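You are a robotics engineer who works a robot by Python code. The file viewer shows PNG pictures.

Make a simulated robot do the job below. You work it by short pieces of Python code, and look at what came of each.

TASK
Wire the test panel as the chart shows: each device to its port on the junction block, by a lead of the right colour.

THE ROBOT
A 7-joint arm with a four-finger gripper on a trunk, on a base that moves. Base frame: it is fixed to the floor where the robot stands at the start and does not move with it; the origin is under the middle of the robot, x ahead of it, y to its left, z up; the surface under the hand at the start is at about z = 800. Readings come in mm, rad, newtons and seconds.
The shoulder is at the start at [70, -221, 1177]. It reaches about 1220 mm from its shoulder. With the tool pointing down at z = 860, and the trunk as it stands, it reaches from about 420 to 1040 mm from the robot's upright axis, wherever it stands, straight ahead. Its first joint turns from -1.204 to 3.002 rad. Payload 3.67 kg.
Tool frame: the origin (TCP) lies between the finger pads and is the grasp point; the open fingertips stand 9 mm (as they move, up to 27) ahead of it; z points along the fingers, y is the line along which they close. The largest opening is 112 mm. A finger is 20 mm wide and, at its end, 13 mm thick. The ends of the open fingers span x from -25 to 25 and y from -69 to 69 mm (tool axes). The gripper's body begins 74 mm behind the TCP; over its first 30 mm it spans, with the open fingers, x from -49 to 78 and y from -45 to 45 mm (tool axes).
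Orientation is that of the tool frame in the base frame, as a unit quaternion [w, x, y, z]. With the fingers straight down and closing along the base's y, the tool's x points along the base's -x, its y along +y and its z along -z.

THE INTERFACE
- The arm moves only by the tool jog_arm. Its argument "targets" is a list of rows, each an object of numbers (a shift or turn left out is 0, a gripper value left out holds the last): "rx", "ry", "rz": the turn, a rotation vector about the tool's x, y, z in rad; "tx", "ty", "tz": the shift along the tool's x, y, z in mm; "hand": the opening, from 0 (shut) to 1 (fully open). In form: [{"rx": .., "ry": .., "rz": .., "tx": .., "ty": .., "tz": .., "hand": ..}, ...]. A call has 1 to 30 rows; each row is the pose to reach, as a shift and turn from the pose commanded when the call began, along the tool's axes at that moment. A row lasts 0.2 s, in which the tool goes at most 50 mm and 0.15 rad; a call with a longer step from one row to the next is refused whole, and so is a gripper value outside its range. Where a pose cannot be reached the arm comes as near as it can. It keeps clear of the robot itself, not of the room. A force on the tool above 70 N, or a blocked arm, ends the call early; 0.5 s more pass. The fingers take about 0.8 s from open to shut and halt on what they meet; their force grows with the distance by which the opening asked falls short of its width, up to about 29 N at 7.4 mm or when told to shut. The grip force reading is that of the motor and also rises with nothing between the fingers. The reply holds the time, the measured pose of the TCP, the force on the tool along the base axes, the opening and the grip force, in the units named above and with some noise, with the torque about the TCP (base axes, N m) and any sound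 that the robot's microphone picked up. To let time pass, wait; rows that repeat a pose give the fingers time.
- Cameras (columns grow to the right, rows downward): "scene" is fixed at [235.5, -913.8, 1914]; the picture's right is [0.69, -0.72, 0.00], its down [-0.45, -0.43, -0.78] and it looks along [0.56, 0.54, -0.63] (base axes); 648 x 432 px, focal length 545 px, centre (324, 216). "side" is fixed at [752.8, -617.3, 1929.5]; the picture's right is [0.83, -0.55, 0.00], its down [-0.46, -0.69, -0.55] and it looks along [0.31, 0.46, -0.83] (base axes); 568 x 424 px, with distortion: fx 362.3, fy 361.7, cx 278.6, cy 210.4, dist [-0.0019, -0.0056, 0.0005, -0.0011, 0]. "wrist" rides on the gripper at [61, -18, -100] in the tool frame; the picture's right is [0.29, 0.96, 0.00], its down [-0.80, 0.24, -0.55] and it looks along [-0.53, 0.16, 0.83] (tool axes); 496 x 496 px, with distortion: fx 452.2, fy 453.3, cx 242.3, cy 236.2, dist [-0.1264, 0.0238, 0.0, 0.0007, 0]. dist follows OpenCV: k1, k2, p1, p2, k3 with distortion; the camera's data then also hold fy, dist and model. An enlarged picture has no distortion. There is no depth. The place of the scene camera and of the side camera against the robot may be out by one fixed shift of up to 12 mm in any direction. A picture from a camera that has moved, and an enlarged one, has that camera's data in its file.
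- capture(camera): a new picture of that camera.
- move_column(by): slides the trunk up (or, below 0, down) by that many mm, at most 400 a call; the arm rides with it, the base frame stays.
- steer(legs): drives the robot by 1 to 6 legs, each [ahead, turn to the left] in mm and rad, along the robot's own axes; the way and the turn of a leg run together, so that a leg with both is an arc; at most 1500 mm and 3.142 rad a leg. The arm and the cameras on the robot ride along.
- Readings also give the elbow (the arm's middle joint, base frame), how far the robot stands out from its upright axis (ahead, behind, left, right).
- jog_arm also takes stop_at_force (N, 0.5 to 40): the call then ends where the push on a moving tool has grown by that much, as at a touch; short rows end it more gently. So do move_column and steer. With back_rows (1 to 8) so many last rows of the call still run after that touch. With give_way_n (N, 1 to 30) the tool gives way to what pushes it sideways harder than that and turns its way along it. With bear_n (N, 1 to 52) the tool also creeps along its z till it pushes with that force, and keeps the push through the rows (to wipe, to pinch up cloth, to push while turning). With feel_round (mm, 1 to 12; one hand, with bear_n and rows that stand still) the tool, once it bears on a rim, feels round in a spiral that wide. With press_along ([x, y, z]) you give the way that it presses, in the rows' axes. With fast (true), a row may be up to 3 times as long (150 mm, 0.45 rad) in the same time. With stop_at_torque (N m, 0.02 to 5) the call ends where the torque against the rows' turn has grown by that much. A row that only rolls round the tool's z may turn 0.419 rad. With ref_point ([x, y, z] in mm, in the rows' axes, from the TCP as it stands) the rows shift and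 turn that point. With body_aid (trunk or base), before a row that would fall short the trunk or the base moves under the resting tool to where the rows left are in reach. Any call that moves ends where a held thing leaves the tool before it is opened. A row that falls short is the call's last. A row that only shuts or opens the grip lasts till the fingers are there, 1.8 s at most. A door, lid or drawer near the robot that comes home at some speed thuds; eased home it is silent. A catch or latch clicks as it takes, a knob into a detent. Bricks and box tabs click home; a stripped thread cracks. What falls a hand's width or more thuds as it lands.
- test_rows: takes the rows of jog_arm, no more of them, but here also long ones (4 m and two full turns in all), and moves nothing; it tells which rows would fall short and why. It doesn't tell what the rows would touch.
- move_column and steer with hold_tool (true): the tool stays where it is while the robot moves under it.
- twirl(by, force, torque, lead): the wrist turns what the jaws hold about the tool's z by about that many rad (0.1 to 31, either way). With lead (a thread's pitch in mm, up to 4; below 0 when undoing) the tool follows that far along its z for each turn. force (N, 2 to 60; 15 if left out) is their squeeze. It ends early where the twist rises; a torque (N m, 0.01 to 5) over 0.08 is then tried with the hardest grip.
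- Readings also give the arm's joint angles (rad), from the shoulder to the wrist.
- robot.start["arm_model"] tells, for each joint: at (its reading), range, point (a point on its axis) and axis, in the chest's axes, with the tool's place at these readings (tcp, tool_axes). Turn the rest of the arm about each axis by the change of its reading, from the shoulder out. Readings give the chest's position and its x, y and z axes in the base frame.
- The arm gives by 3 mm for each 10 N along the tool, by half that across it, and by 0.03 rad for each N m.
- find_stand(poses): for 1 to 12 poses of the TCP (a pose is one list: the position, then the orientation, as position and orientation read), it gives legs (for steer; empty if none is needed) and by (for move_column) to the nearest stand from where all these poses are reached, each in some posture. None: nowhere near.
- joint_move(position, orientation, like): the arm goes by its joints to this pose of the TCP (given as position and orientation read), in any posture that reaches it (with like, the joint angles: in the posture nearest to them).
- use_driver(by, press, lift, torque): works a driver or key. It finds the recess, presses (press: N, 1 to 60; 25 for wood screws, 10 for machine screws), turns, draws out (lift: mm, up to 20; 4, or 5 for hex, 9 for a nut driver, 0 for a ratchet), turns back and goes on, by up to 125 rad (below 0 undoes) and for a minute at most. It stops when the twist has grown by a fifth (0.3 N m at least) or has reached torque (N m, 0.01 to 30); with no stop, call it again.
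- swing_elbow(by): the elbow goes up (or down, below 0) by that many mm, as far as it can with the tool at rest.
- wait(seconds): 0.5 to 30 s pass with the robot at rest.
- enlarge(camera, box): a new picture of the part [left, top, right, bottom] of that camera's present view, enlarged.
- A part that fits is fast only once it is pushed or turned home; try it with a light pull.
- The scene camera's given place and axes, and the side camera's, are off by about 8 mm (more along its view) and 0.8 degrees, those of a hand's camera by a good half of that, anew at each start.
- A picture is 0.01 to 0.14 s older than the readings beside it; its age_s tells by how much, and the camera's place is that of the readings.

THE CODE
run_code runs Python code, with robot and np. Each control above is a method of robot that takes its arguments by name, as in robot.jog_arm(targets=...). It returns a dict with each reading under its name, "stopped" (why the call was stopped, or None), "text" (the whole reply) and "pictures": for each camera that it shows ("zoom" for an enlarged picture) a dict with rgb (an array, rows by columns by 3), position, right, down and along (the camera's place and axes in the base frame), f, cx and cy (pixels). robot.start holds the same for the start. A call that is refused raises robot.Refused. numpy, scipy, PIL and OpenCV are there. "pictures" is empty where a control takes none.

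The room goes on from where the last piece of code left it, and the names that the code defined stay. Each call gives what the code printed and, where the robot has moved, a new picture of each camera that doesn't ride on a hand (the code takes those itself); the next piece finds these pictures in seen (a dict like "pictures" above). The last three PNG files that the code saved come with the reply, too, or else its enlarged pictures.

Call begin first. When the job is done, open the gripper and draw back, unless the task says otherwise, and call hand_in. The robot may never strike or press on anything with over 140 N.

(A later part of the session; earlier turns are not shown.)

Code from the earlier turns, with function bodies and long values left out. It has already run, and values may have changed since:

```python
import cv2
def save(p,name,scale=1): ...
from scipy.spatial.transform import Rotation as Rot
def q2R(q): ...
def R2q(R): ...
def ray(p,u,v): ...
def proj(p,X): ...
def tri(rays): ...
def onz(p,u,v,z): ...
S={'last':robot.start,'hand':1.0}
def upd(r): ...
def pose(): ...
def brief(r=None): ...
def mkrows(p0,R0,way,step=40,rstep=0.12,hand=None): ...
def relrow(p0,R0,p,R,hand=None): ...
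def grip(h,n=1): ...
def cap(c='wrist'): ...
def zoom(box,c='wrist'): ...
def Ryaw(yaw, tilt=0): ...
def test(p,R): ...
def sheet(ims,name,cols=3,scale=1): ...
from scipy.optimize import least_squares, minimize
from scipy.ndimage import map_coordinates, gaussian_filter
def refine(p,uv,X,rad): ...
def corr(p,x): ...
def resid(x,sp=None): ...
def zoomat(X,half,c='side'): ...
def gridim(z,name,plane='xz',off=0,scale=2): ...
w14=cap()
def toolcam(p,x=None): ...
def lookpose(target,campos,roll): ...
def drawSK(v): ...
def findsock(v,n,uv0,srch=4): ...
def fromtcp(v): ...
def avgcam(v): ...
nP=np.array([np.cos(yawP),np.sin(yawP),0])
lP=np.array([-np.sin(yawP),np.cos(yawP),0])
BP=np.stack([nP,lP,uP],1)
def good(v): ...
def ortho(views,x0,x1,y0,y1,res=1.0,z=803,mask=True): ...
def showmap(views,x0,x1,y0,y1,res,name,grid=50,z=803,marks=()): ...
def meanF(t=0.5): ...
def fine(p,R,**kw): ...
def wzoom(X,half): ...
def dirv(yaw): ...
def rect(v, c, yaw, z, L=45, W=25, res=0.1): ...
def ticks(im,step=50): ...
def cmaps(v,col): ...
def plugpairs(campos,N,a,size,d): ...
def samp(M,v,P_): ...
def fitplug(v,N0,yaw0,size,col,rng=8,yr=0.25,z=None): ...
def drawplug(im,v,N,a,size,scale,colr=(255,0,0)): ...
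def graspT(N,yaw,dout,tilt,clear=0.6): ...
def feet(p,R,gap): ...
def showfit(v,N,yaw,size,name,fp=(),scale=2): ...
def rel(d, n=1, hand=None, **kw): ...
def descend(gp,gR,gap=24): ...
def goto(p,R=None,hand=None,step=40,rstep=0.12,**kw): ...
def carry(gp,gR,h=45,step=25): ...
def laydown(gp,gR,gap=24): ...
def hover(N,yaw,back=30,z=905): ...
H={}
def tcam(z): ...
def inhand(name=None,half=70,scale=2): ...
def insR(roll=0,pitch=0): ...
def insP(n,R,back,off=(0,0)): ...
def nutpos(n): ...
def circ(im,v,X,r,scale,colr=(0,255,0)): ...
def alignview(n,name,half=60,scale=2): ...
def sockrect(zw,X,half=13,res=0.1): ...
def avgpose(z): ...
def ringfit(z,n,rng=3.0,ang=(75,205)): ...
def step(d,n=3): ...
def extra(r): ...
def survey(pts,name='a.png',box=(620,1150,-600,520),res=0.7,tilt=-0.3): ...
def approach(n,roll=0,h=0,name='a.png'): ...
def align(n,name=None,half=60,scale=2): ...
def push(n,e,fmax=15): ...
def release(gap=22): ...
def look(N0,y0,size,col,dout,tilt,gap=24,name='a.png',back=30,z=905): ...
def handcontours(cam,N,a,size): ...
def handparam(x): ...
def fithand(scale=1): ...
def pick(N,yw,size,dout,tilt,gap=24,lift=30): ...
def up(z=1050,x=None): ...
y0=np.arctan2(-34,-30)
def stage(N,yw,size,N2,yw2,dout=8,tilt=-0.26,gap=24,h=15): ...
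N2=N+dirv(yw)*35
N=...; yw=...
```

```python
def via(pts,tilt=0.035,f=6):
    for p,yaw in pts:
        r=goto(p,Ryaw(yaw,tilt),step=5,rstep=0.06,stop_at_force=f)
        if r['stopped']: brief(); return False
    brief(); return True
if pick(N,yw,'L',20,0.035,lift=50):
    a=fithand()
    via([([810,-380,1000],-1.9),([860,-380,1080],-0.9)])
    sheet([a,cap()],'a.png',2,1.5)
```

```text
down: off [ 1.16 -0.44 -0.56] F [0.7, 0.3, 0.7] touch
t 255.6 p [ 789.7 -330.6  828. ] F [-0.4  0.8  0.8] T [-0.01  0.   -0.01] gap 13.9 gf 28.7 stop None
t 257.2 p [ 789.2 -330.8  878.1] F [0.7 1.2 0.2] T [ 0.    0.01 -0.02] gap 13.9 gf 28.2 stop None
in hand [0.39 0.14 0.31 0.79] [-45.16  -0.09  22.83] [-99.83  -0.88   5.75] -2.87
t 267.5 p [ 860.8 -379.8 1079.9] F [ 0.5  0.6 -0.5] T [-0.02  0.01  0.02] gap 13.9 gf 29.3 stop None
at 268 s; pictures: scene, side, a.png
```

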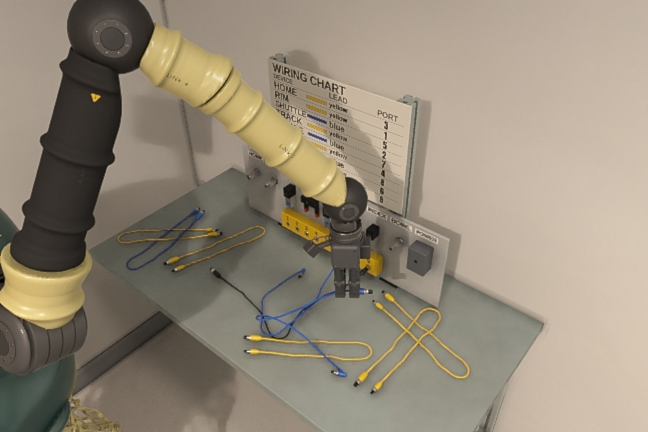

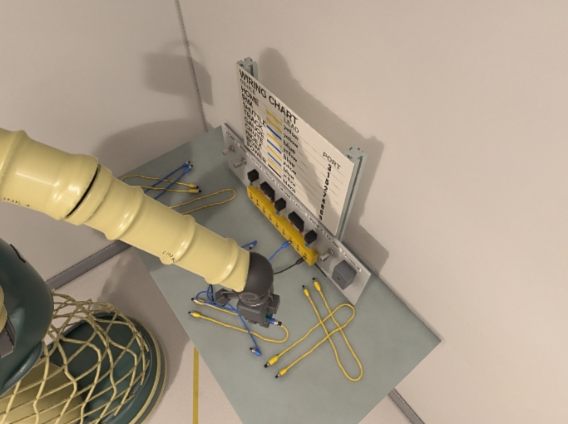

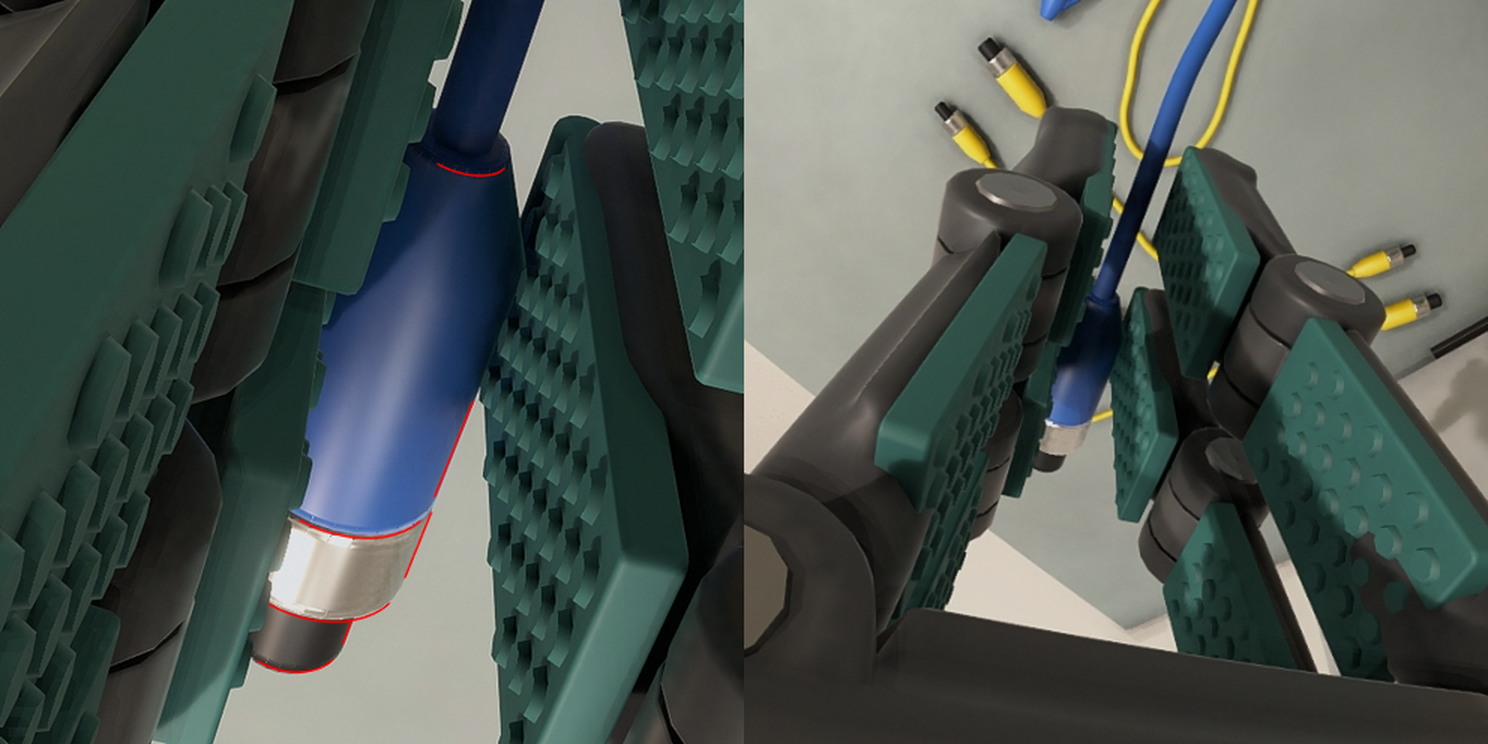

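```python
import inspect
def fithand(scale=1,sig=(2.0,0.5,0.8,0.35)):
    t=tcam(w14); u,v_=proj(t,H['N0']-H['a0']*18); half=82
    z=tcam(zoom([u-half,v_-half,u+half,v_+half])); f0=np.log(np.asarray(z['rgb'],float)+12)
    sig=np.array(sig)
    def mk(sm):
        gy,gx=np.gradient(gaussian_filter(f0,(sm,sm,0)),axis=(0,1))
        def cost(x):
            N,a=handparam(x); s=0
            for P_,wt in handcontours(z['position'],N,a,H['size']):
                uv=proj(z,P_); tg=np.gradient(uv,axis=0); tg/=np.linalg.norm(tg,axis=1)[:,None]; xy=[uv[:,1],uv[:,0]]
                gr=np.stack([map_coordinates(gx[...,k],xy,order=1)*tg[:,1]-map_coordinates(gy[...,k],xy,order=1)*tg[:,0] for k in range(3)])
                s+=wt*np.mean(np.sqrt(np.linalg.norm(gr,axis=0)*sm))
            return -s+0.02*np.sum((x/sig)**2)
        return cost
    f=mk(2.5); cands=sorted((f(np.array([i,0,j,k])),(i,0,j,k)) for i in np.arange(-4,4.1,0.5) for j in np.arange(-2,2.1,0.5) for k in (-1,0,1))[:4]
    nm=lambda f,x,s:minimize(f,x,method='Nelder-Mead',options=dict(initial_simplex=np.array(x)+np.vstack([np.zeros(4),np.eye(4)*s]),xatol=0.03,fatol=1e-4))
    b=min([nm(f,x,0.4) for _,x in cands],key=lambda r:r.fun); b=nm(mk(1.2),b.x,0.2)
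    H['N'],H['a']=handparam(b.x); print('in hand',b.x,H['N'],H['a']*100,round(b.fun,2))
    im=cv2.resize(np.asarray(z['rgb']).astype(np.uint8),None,fx=scale,fy=scale,interpolation=cv2.INTER_CUBIC)
    for P_,wt in handcontours(z['position'],H['N'],H['a'],H['size']):
        cv2.polylines(im,[np.round(((proj(z,P_)+.5)*scale-.5)*8).astype(np.int32)],False,(255,0,0),1,cv2.LINE_AA,3)
    return im
def insR(roll=0,pitch=0):
    a=H['a0']/np.linalg.norm(H['a0']); y=np.array([0,1,0.]); y=y-a*(a@y); y/=np.linalg.norm(y)
    Bt=np.stack([a,y,np.cross(a,y)],1)
    return Rot.from_rotvec(nP*roll).as_matrix()@Rot.from_rotvec(-lP*pitch).as_matrix()@BP@Bt.T
def ready(n,roll=0,h=30):
    if not approach(n,roll,h): return None
    a=fithand(); e,im=align(n,None,60,1); sheet([a,im,cap()],'a.png',3); return e
if via([([950,-280,1000],-0.1)]): e=ready('8',-0.17,30)
```

```text
t 275.9 p [ 949.3 -278.8  999. ] F [ 0.4  0.2 -0.3] T [-0.02  0.04  0.01] gap 13.9 gf 28.6 stop None
F [ 0.28  0.13 -0.55] [-15.    -0.41   1.39] [2.265, 0.103, -0.279, 1.733, -0.037, -0.48, -0.063]
in hand [-0.48 -0.14  0.46 -0.76] [-44.33  -0.47  21.67] [-99.98  -1.3    1.33] -2.93
socket vs model [ 0.    0.61 -0.23] nose->socket [ 6.87  1.1  -2.6 ] q 4.51
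at 286 s; pictures: scene, side, a.png
```

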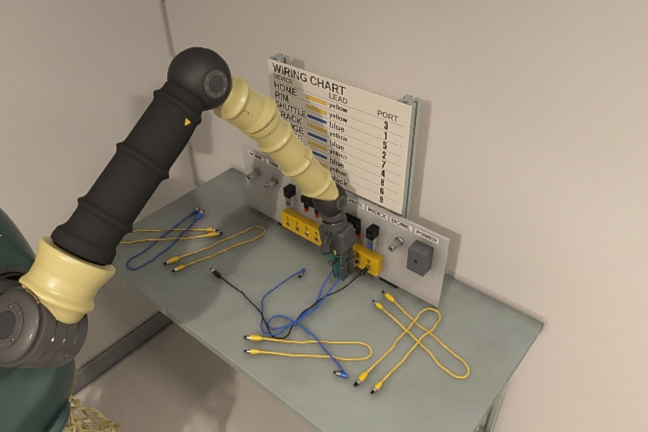

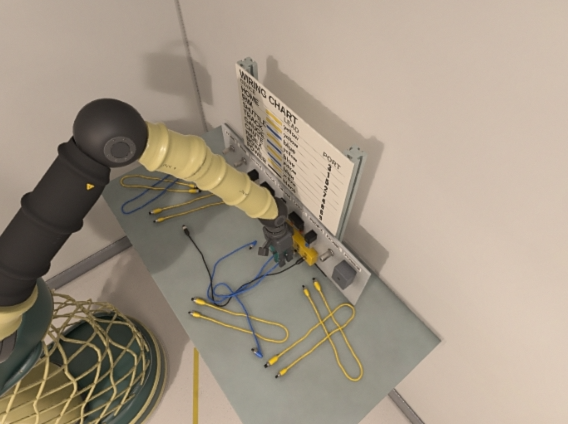

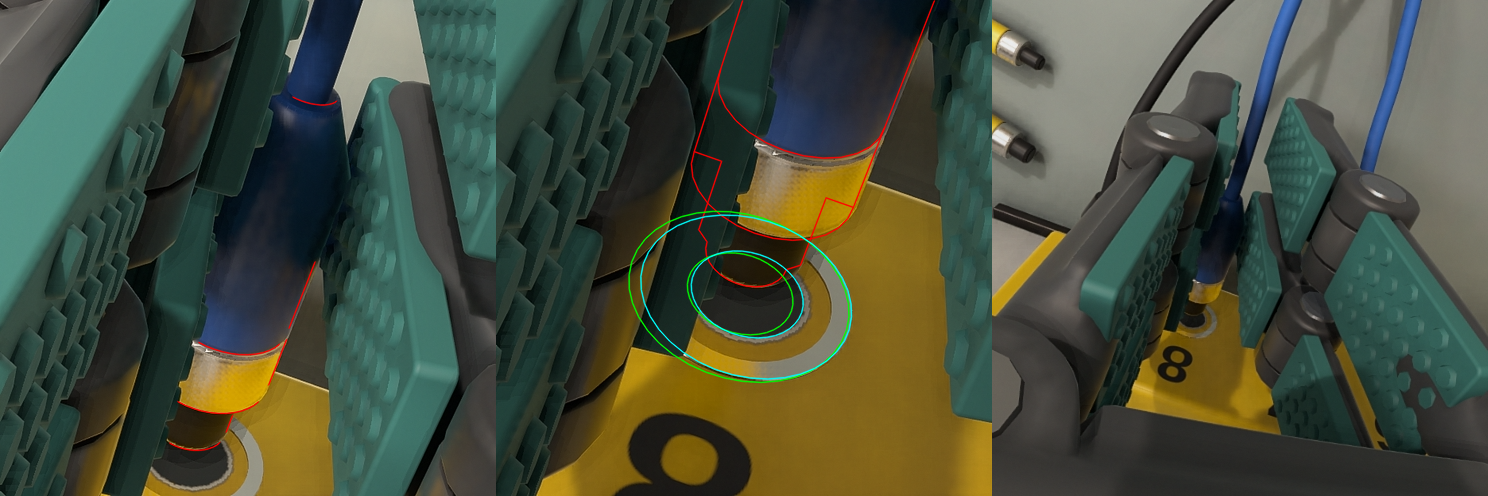

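```python
_hc=handcontours
def handcontours(*a):
    C=_hc(*a); C[-1]=(C[-1][0],0.0); return C
fithand.__defaults__=(1,(2.0,0.5,0.8,0.08))
a=fithand(); e,im=align('8',None)
ok,ims=push('8',e); sheet([a]+ims,'a.png',4)
if ok: release()
```

```text
in hand [-0.24 -0.12  0.24 -0.02] [-44.56  -0.3   22.22] [-99.94  -0.69   3.45] -2.7
socket vs model [-0.    0.61 -0.22] nose->socket [ 6.61  1.   -1.83] q 4.49
socket vs model [-0.   -0.12  0.51] nose->socket [ 3.4   0.38 -0.71] q 4.35
-9.9:0/-0/-0 | -9.3:-1/-1/-0 | -6.5:-2/-1/-1 | -6.3:-3/-1/-1 | -4.8:-5/-1/0 | -4.6:-7/2/-1 | -4.9:-10/1/1 | -3.3:-12/0/-0 | -1.4:-9/-0/1 | 0.3:-10/-1/0 snap | 0.5:-15/-0/1
pull 0.5:-11/-2/0 | 0.5:-8/-1/0 | 0.5:-3/-1/-1 | 0.8:2/-2/-2 | 0.7:5/-2/-2
held True [-0.43  0.46 -0.99]
t 303.9 p [1023.  -197.6  938.2] F [-0.4 -0.1  0.5] T [-0.02  0.02  0.01] gap 21.7 gf 0.1 stop None
at 304 s; pictures: scene, side, a.png
```

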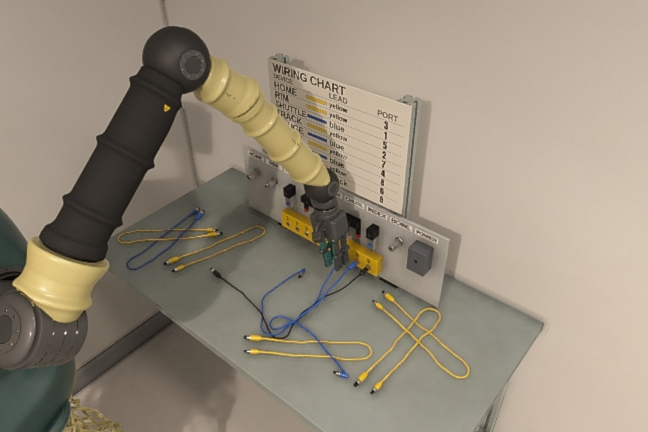

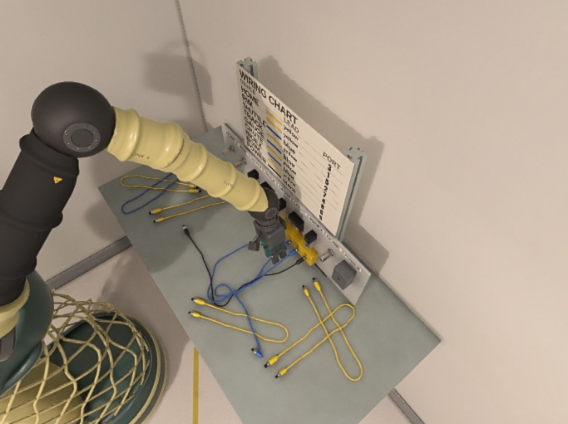

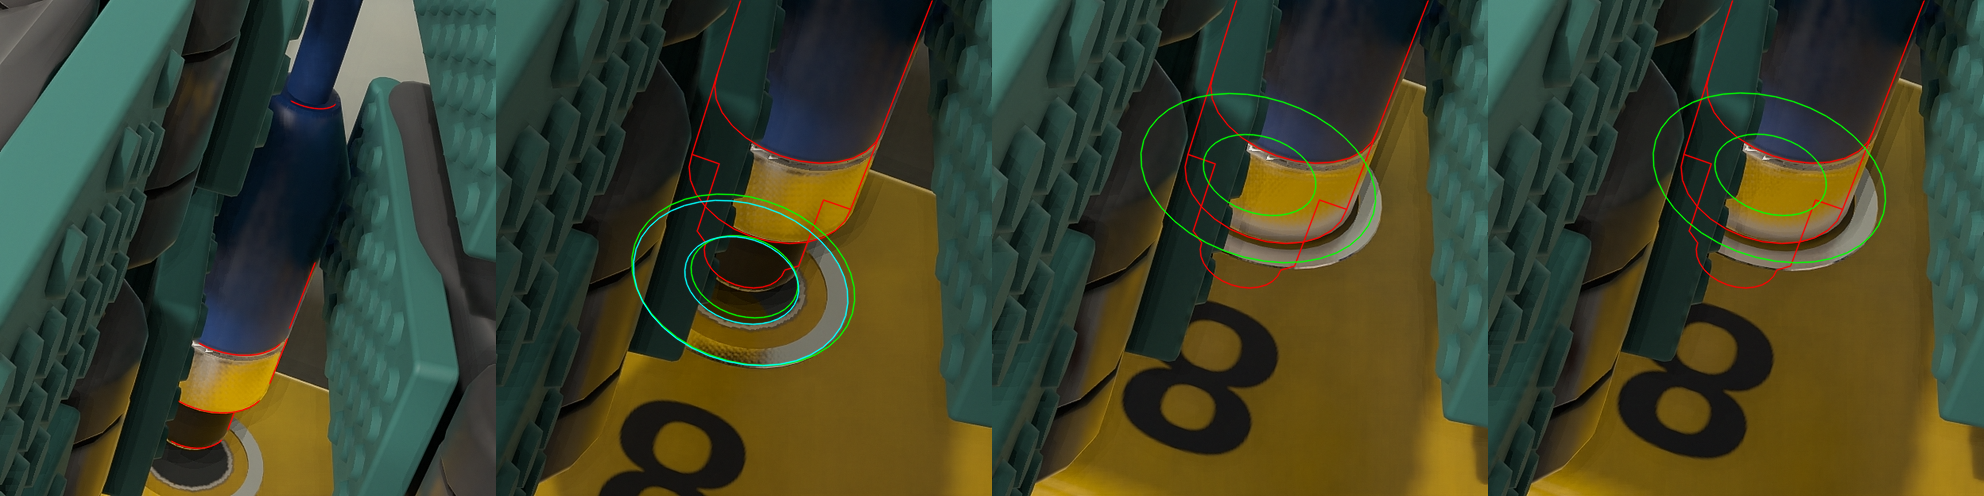

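```python
up()
TV=survey([[810,-440,1120],[780,-200,1120]],box=(660,1150,-650,150),res=0.5,tilt=-0.35); print(S['last']['joint angles'],S['last']['elbow'])
```

```text
[2.84, 0.047, -0.421, 2.145, 0.091, -1.054, -0.066] [531.1, -124.4, 1672.9]
at 314 s; pictures: scene, side, a.png
```

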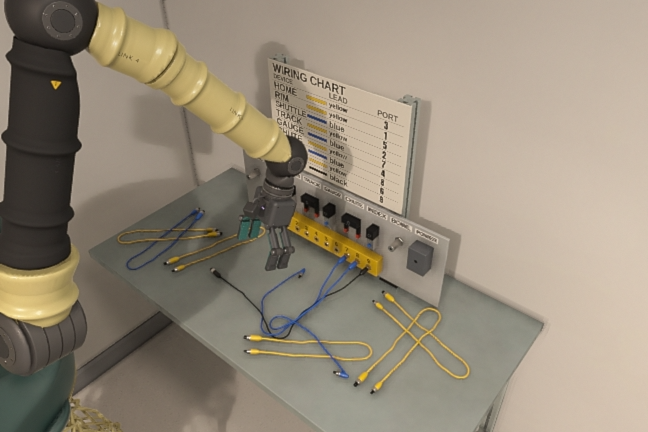

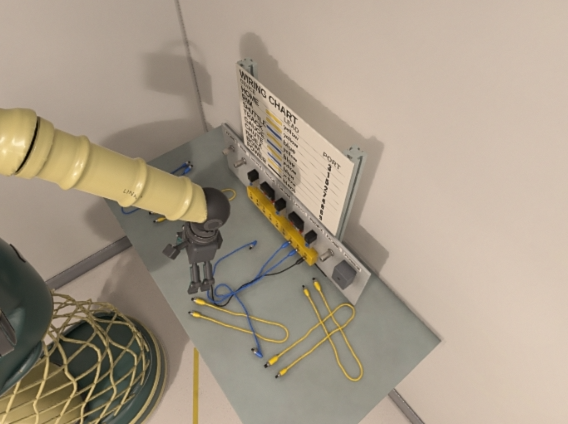

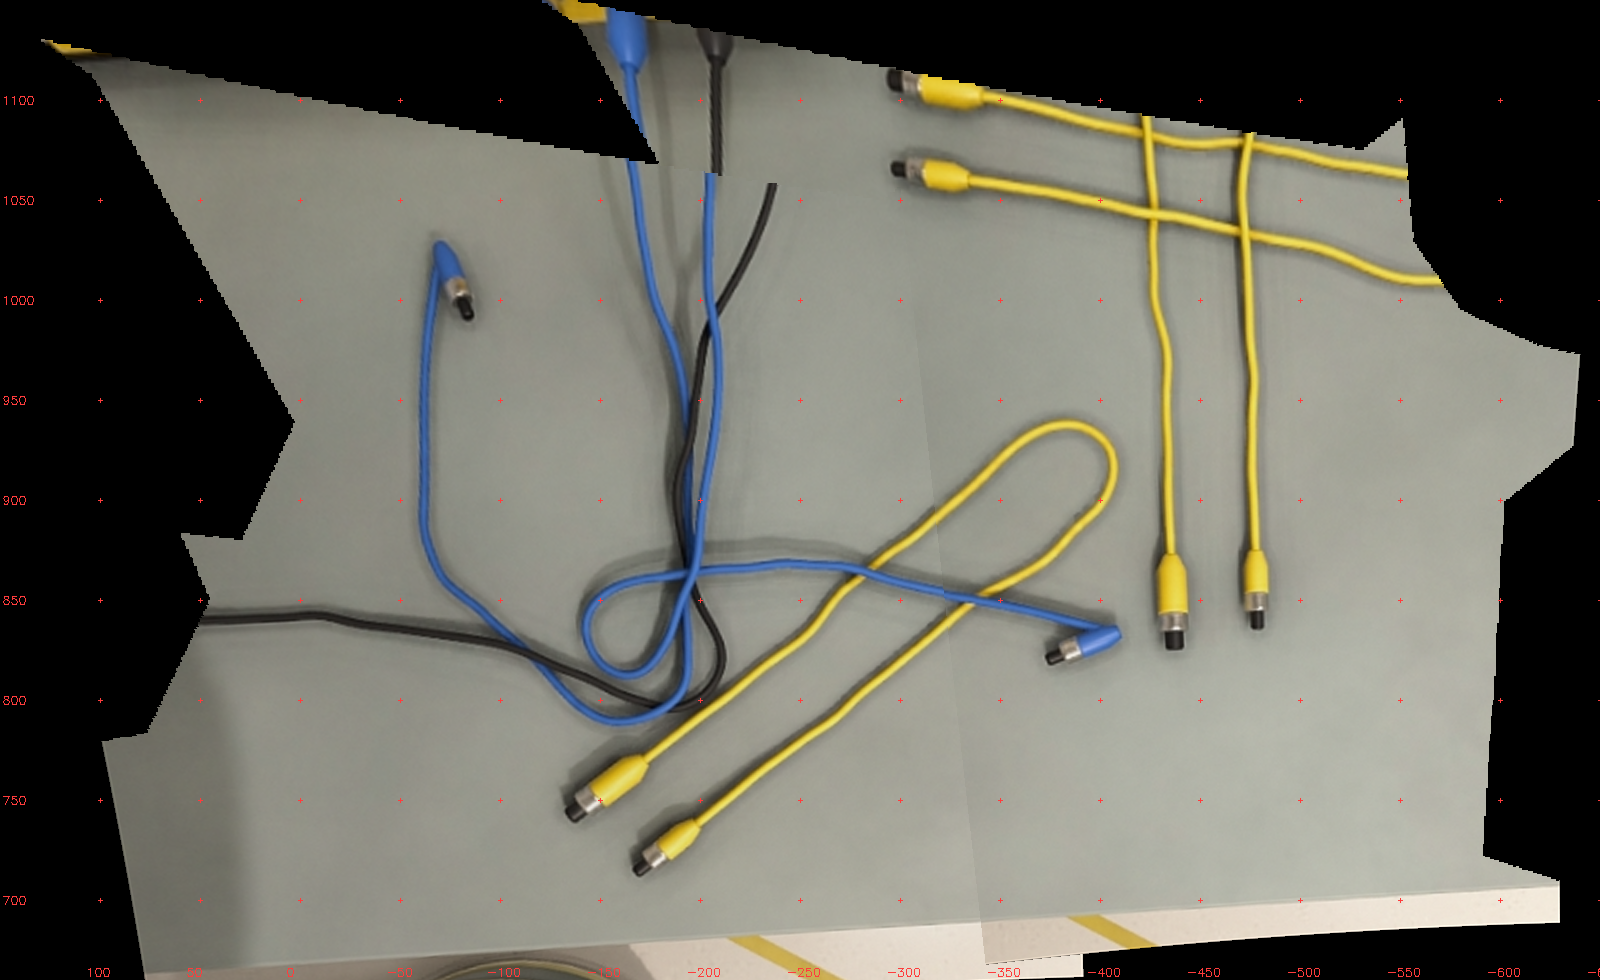

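```python
y0=np.arctan2(34,-29); print(y0)
goto([790,-180,1050],Ryaw(1.1,0),hand=70/112); print(test([775,-175,905],Ryaw(y0,0)))
goto([780,-180,980],Ryaw(y0,0))
N,yw=look([748,-144,807],y0,'L','y',8,-0.26,back=40)
print(test(*graspT(N,yw,8,-0.26)))
```

```text
2.276995419222893
every row is in reach
plug [ 747.2  -142.11  807.2 ] 2.223 q 0.72 [2.628, 0.436, -0.169, 2.379, -1.063, -0.323, -1.389]
every row is in reach
at 323 s; pictures: scene, side, a.png
```

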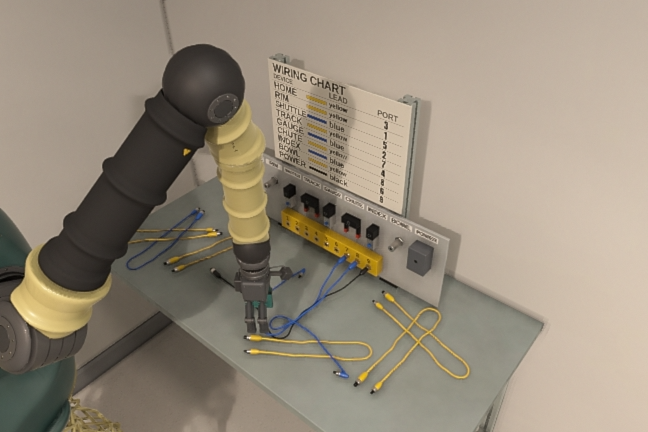

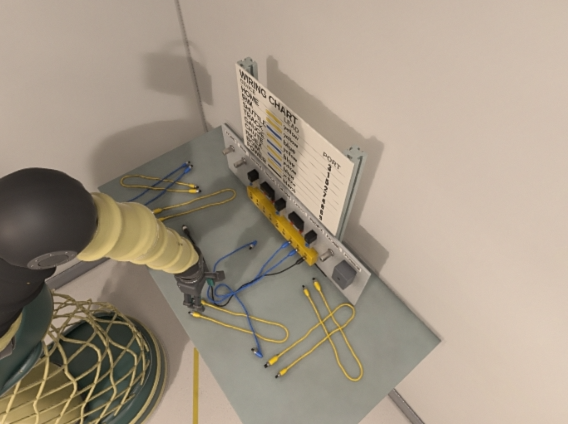

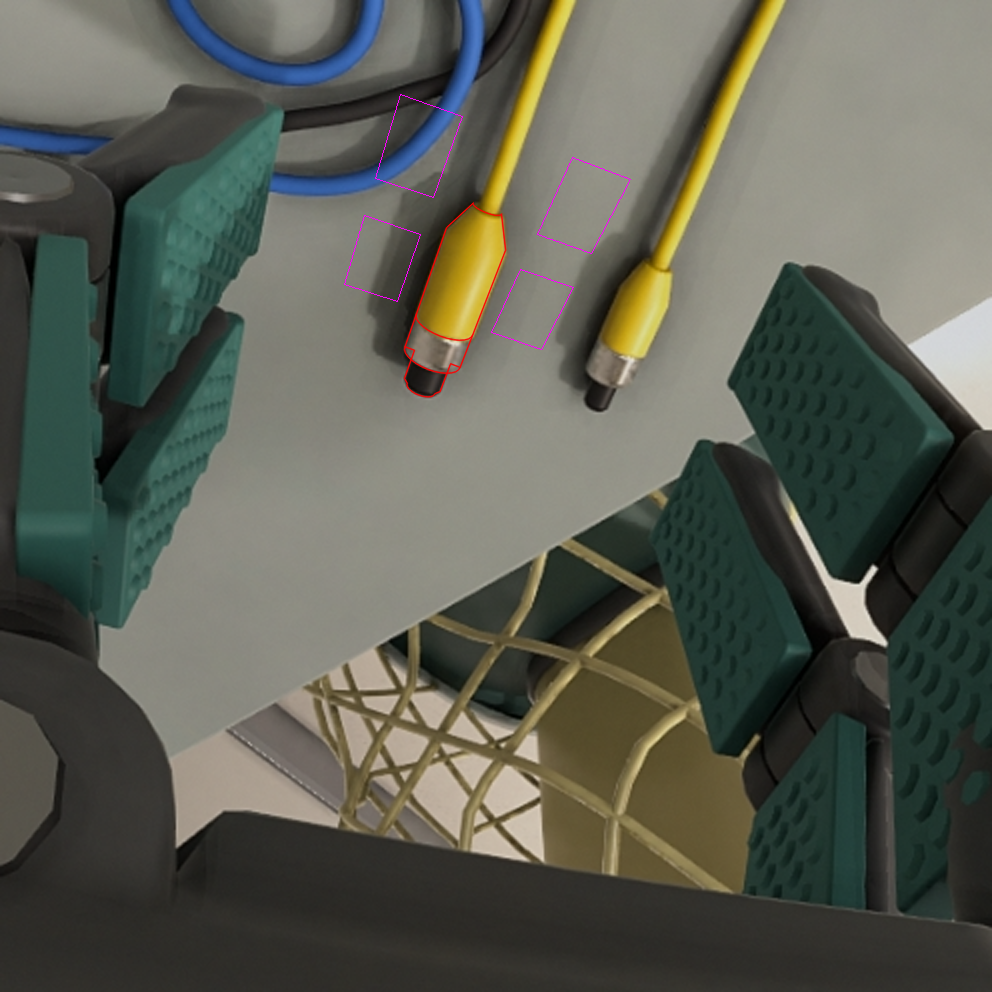

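```python
N2=np.array([745,-60,807.2]); y2=1.6
if stage(N,yw,'L',N2,y2,tilt=-0.33,h=20):
    N,yw=look(N2,y2,'L','y',20,0.035,back=45)
```

```text
down: off [-1.11  0.1  -0.74] F [1.7, 1.3, 1.3] touch
t 329.1 p [ 759.5 -159.7  833.3] F [-0.7 -0.2  0.6] T [ 0.    0.01 -0.02] gap 14.0 gf 28.5 stop None
lay: off [ 1.33 -0.11 -0.64] [0.7, 0.1, 1.3] 13.7
plug [741.21 -65.03 807.2 ] 1.85 q 0.8 [2.566, 0.677, 0.14, 2.447, -1.473, -0.644, -0.206]
at 340 s; pictures: scene, side, a.png
```

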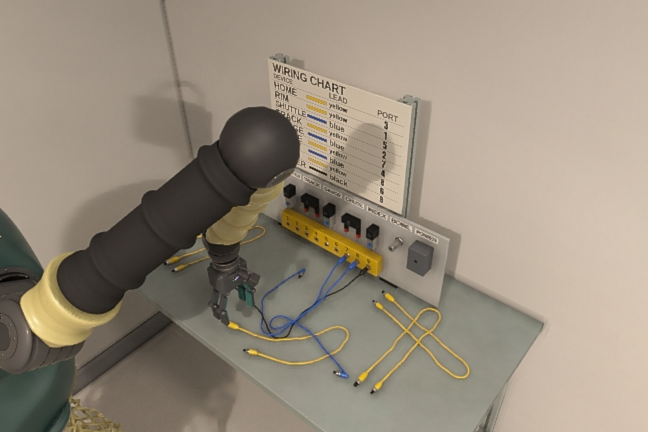

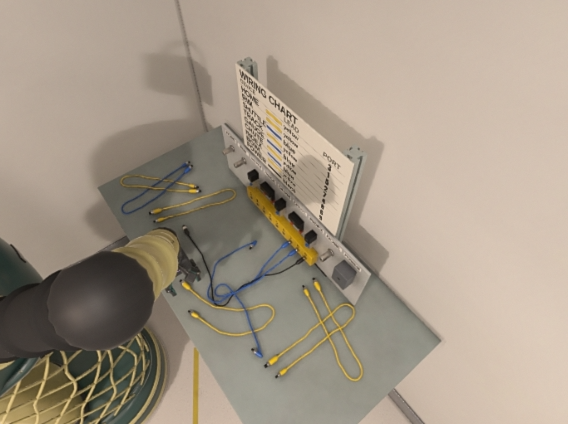

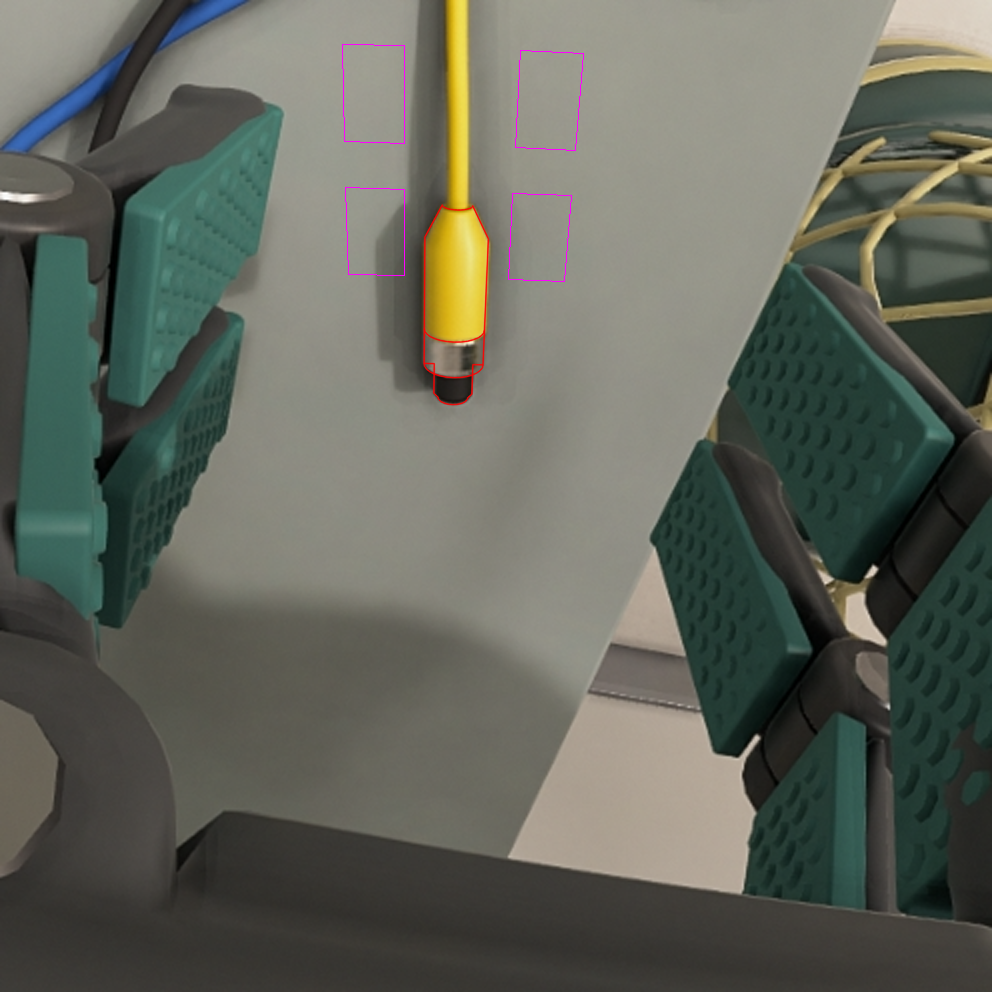

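```python
e=None
if pick(N,yw,'L',20,0.035,lift=60):
    if via([([810,-40,960],1.2),([950,20,950],0.3)]): e=ready('2',0.17,20)
```

```text
down: off [ 1.11  0.37 -0.96] F [-0.1, 1.3, 1.3] touch
t 344.0 p [ 754.6 -108.6  827.2] F [ 0.3 -0.3  0. ] T [ 0.02 -0.01  0.01] gap 13.8 gf 28.8 stop None
t 345.8 p [ 753.9 -107.6  889. ] F [-0.4 -1.1  0. ] T [-0.01  0.   -0.02] gap 13.8 gf 29.0 stop None
t 357.9 p [950.2  20.6 947.9] F [-0.2  0.1 -0.4] T [-0.03  0.01 -0.01] gap 13.5 gf 28.6 stop None
F [-0.17 -0.46 -0.21] [-13.56  -1.65   2.32] [2.211, 0.445, 0.347, 1.733, -0.698, -0.595, 0.613]
in hand [0.36 0.32 0.18 0.01] [-45.36   0.19  22.27] [-99.94  -0.52   3.53] -2.73
socket vs model [ 0.   -0.18  1.76] nose->socket [ 5.5   0.25 -0.57] q 4.47
at 367 s; pictures: scene, side, a.png
```

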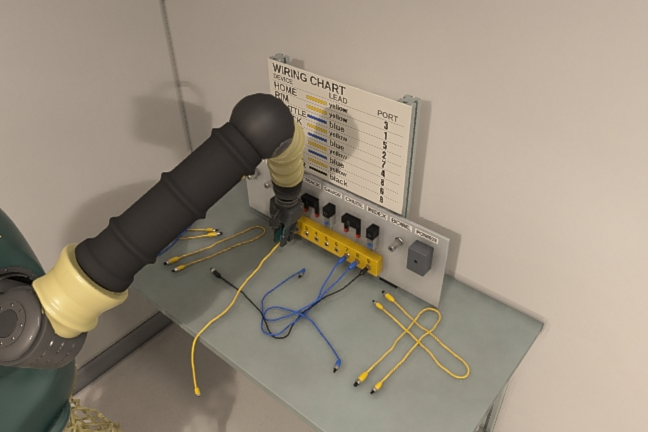

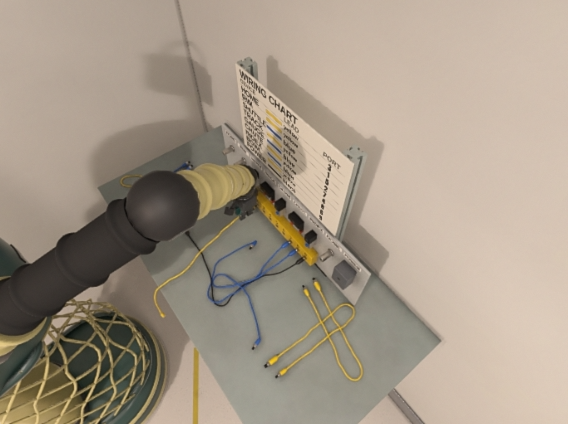

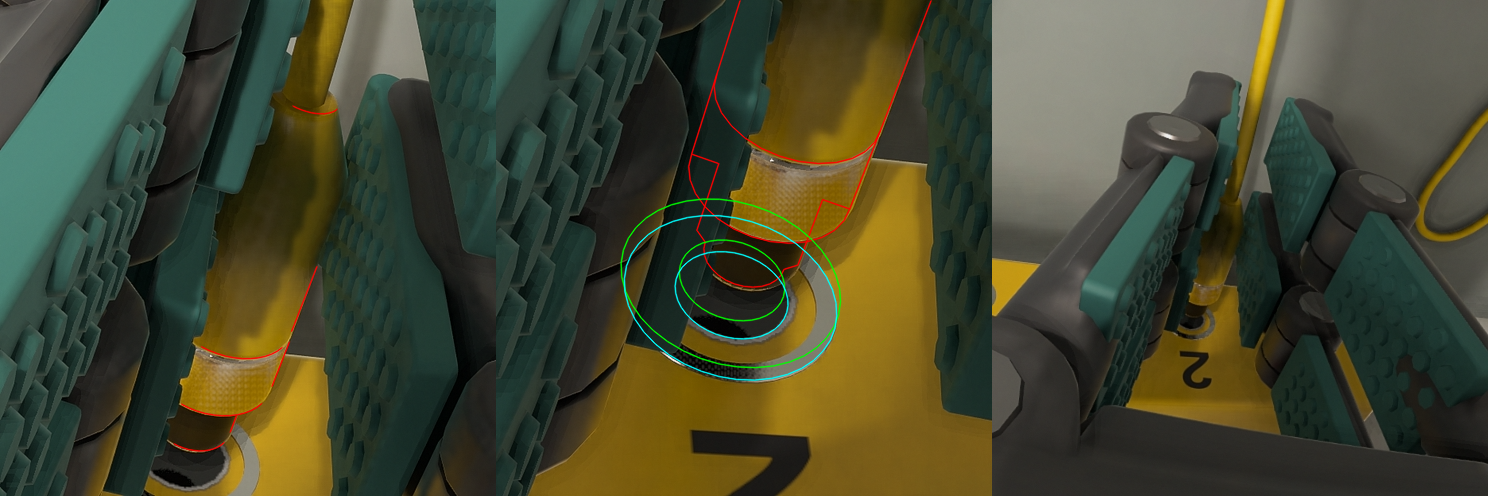

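```python
ok,ims=push('2',e); sheet(ims,'a.png',3)
if ok:
    release(); up()
    TV=survey([[740,-50,1120]],box=(600,1150,-450,300),res=0.6,tilt=-0.35,name='b.png'); print(S['last']['joint angles'],S['last']['elbow'])
```

```text
socket vs model [-0.    0.63  0.79] nose->socket [ 4.2  -0.11 -0.24] q 4.4
-9.1:-1/0/-0 | -9.3:-0/-0/-0 | -8.0:-2/-1/-1 | -5.3:-5/-1/0 | -5.4:-6/-1/0 | -4.9:-8/-1/0 | -4.9:-9/-2/-0 | -5.4:-10/-2/-0 | -1.8:-10/-1/-1 | -0.1:-9/-1/-1 snap | 1.6:-11/-0/-1 | 1.6:-13/-0/-1
pull 1.6:-11/-1/-1 | 1.7:-8/-2/1 | 1.7:-3/-2/-1 | 1.6:1/1/-2 | 1.6:4/2/-2
held True [-1.21  1.29 -1.65]
t 385.3 p [1007.5   17.4  937.9] F [ 0.7 -0.5 -0.5] T [-0.02 -0.02  0.  ] gap 22.1 gf 0.1 stop None
[2.876, 0.55, 0.23, 2.251, -0.438, -1.086, 0.901] [545.4, -350.6, 1606.3]
at 393 s; pictures: scene, side, a.png, b.png
```

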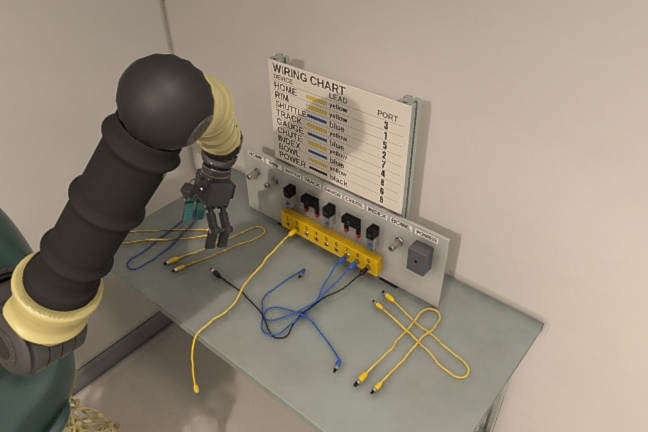

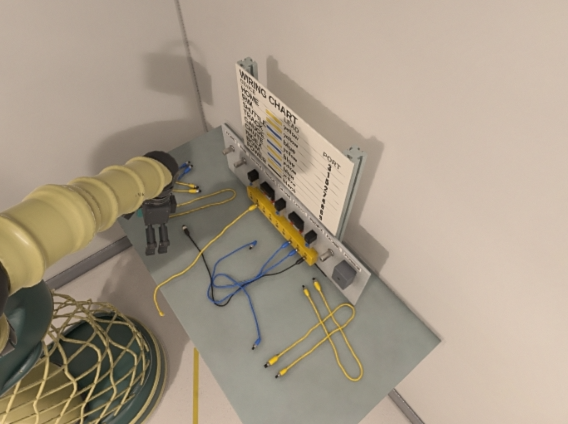

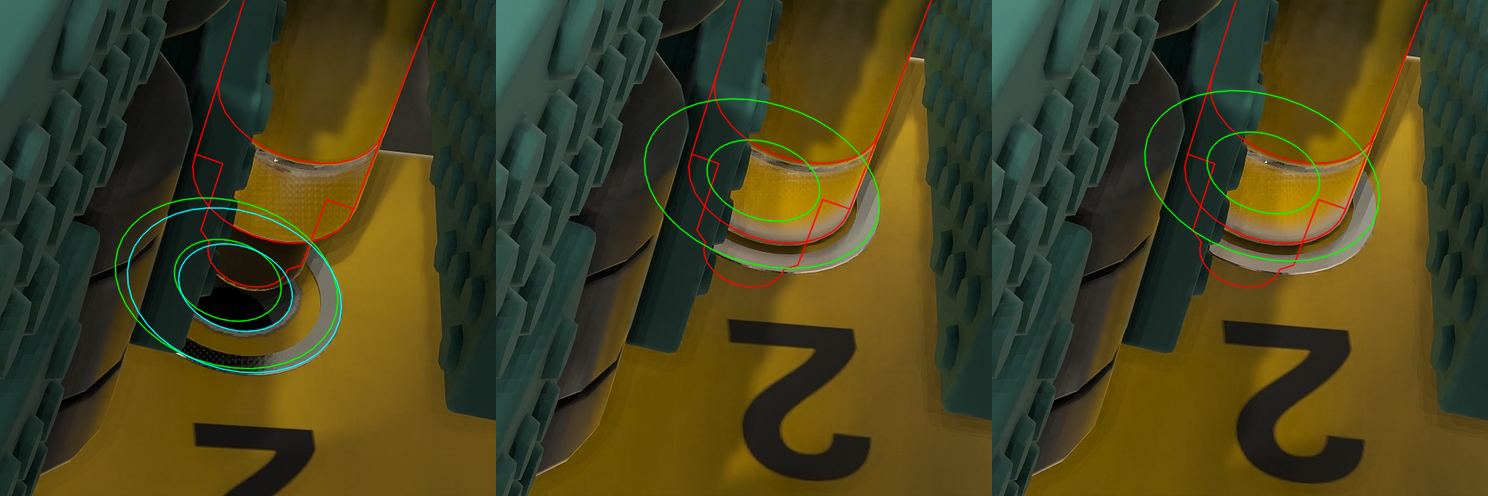

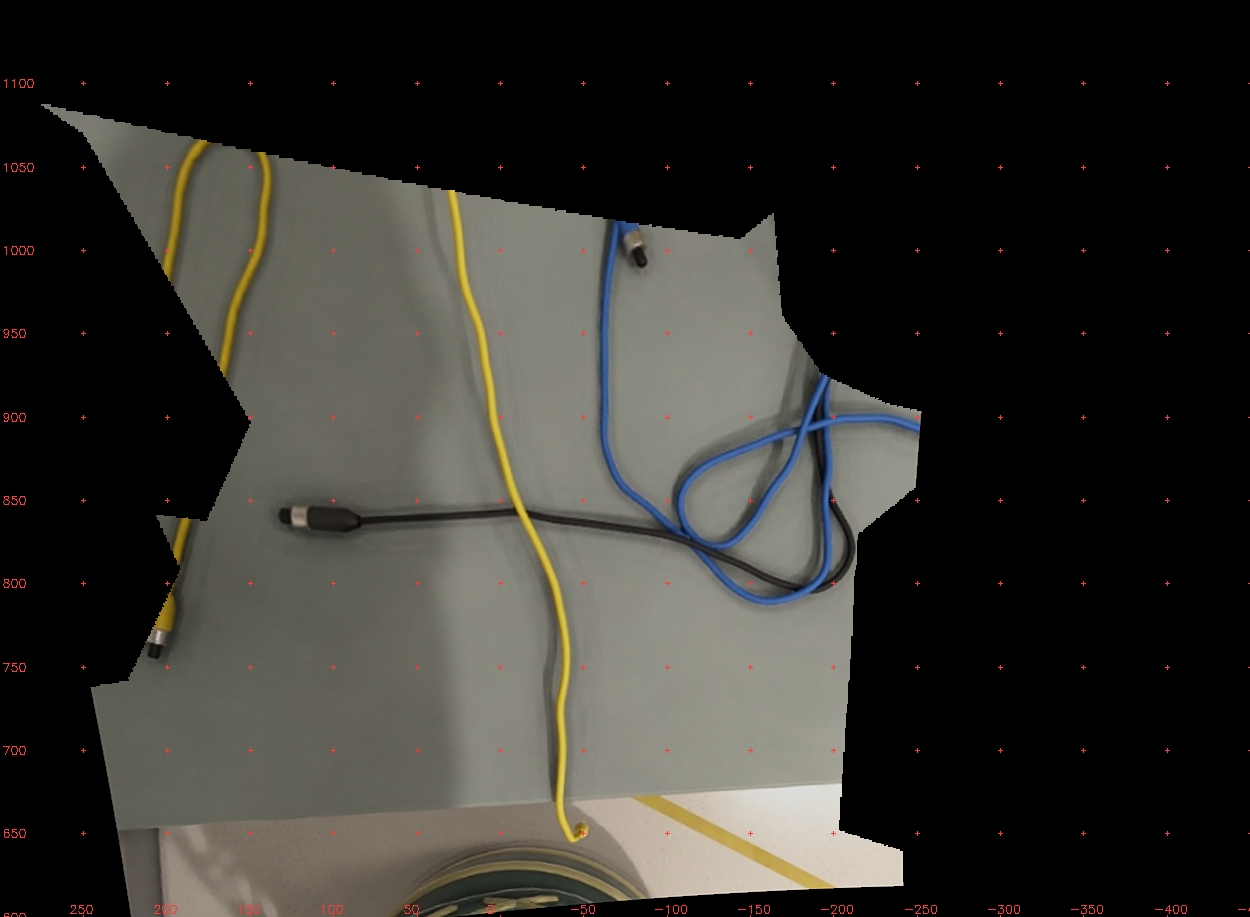

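```python
def testpath(way):
    p0,R0=pose(); rows=[relrow(p0,R0,np.array(p,float),R) for p,R in way]
    return robot.test_rows(targets=rows)['text']
goto([820,-300,1080],Ryaw(0,0),hand=70/112); print(S['last']['joint angles'])
for sg in (1,-1):
    print(sg,testpath([([850,-400,1050],Ryaw(sg*1.0,0)),([870,-436,1000],Ryaw(sg*2.0,0)),([880,-436,905],Ryaw(sg*3.0,0)),([885,-436,828],Ryaw(sg*3.14,0))]))
```

```text
[2.979, 1.578, 0.431, 2.189, -1.412, -1.791, 0.859]
1 every row is in reach
-1 would fall short: row 3, 4 (row 3: joint 1, 7 at its end (1 is at the shoulder); short by 42.0 mm and 0.436 rad; another posture of the arm reaches the last pose; with body_aid the robot looks for a place from which the rows are in reach)
at 396 s; pictures: scene, side
```

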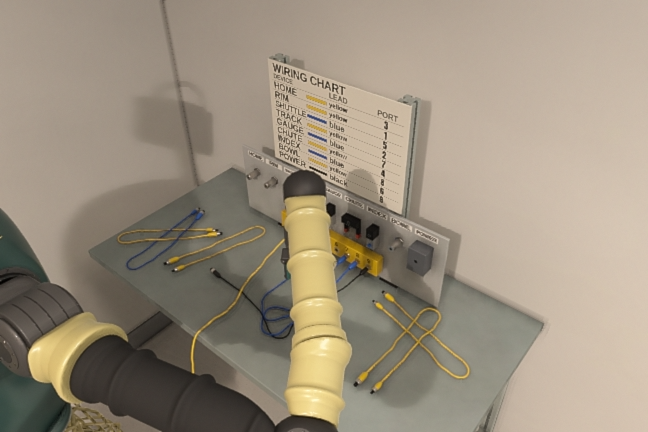

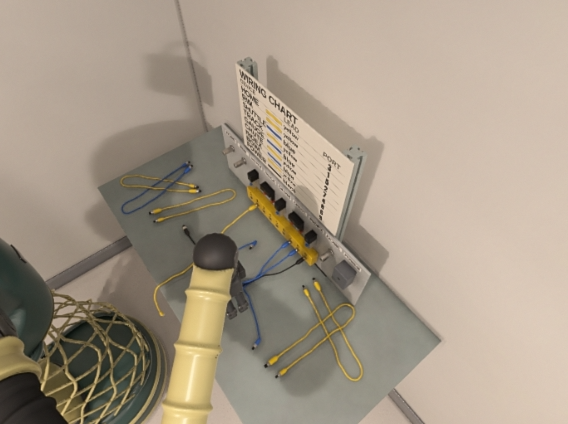

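```python
print(S['last']['elbow'])
r=upd(robot.swing_elbow(by=400)); print(r['elbow'],r['joint angles'],r['stopped'])
for sg in (1,-1):
    print(sg,testpath([([850,-400,1050],Ryaw(sg*1.0,0)),([870,-436,1000],Ryaw(sg*2.0,0)),([880,-436,905],Ryaw(sg*3.0,0)),([885,-436,828],Ryaw(sg*3.14,0))]))
```

```text
[487.3, -624.4, 1189.4]
[487.3, -624.4, 1189.4] [2.979, 1.578, 0.431, 2.189, -1.412, -1.791, 0.857] None
1 every row is in reach
-1 would fall short: row 3, 4 (row 3: joint 1, 7 at its end (1 is at the shoulder); short by 41.0 mm and 0.436 rad; another posture of the arm reaches the last pose; with body_aid the robot looks for a place from which the rows are in reach)
at 397 s; pictures: scene, side
```

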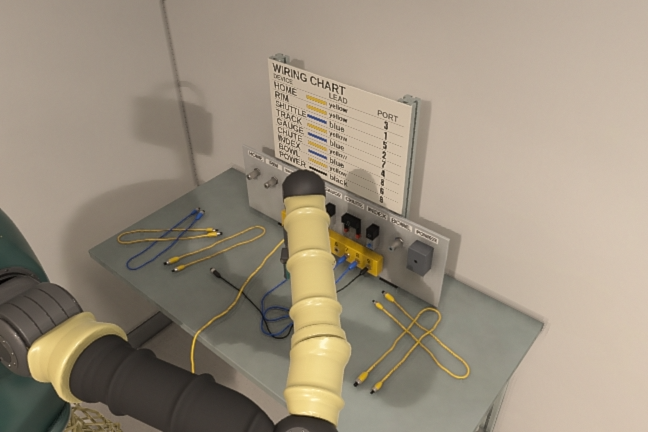

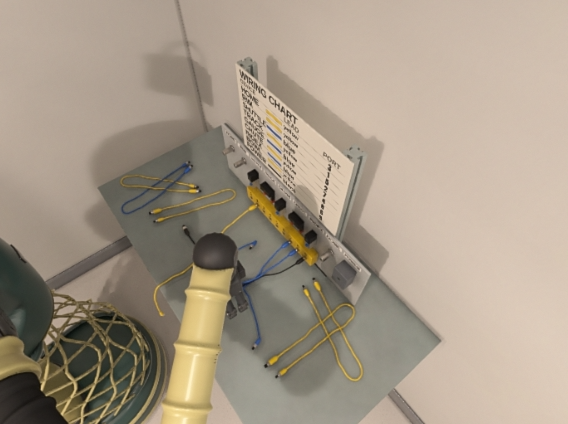

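```python
for p,y in [([850,-400,1050],1.0),([870,-436,1000],2.0),([880,-436,950],3.0)]:
    goto(p,Ryaw(y,0)); print(S['last']['joint angles'],S['last']['elbow'])
N,yw=look([835,-437,807],np.pi,'L','y',20,0.035,back=45); print(S['last']['elbow'])
```

```text
[2.585, 1.709, 0.819, 2.04, -1.56, -1.855, -0.398] [449.1, -631.2, 1134.8]
[2.525, 1.726, 0.796, 1.97, -1.623, -1.777, -1.48] [441.6, -635.9, 1127.0]
[2.489, 1.721, 0.716, 1.95, -1.663, -1.665, -2.499] [441.6, -635.9, 1127.0]
plug [ 833.49 -436.36  807.2 ] 3.186 q 0.71 [2.445, 1.723, 0.667, 1.944, -1.691, -1.58, -2.644]
[439.2, -633.4, 1127.5]
at 409 s; pictures: scene, side, a.png
```

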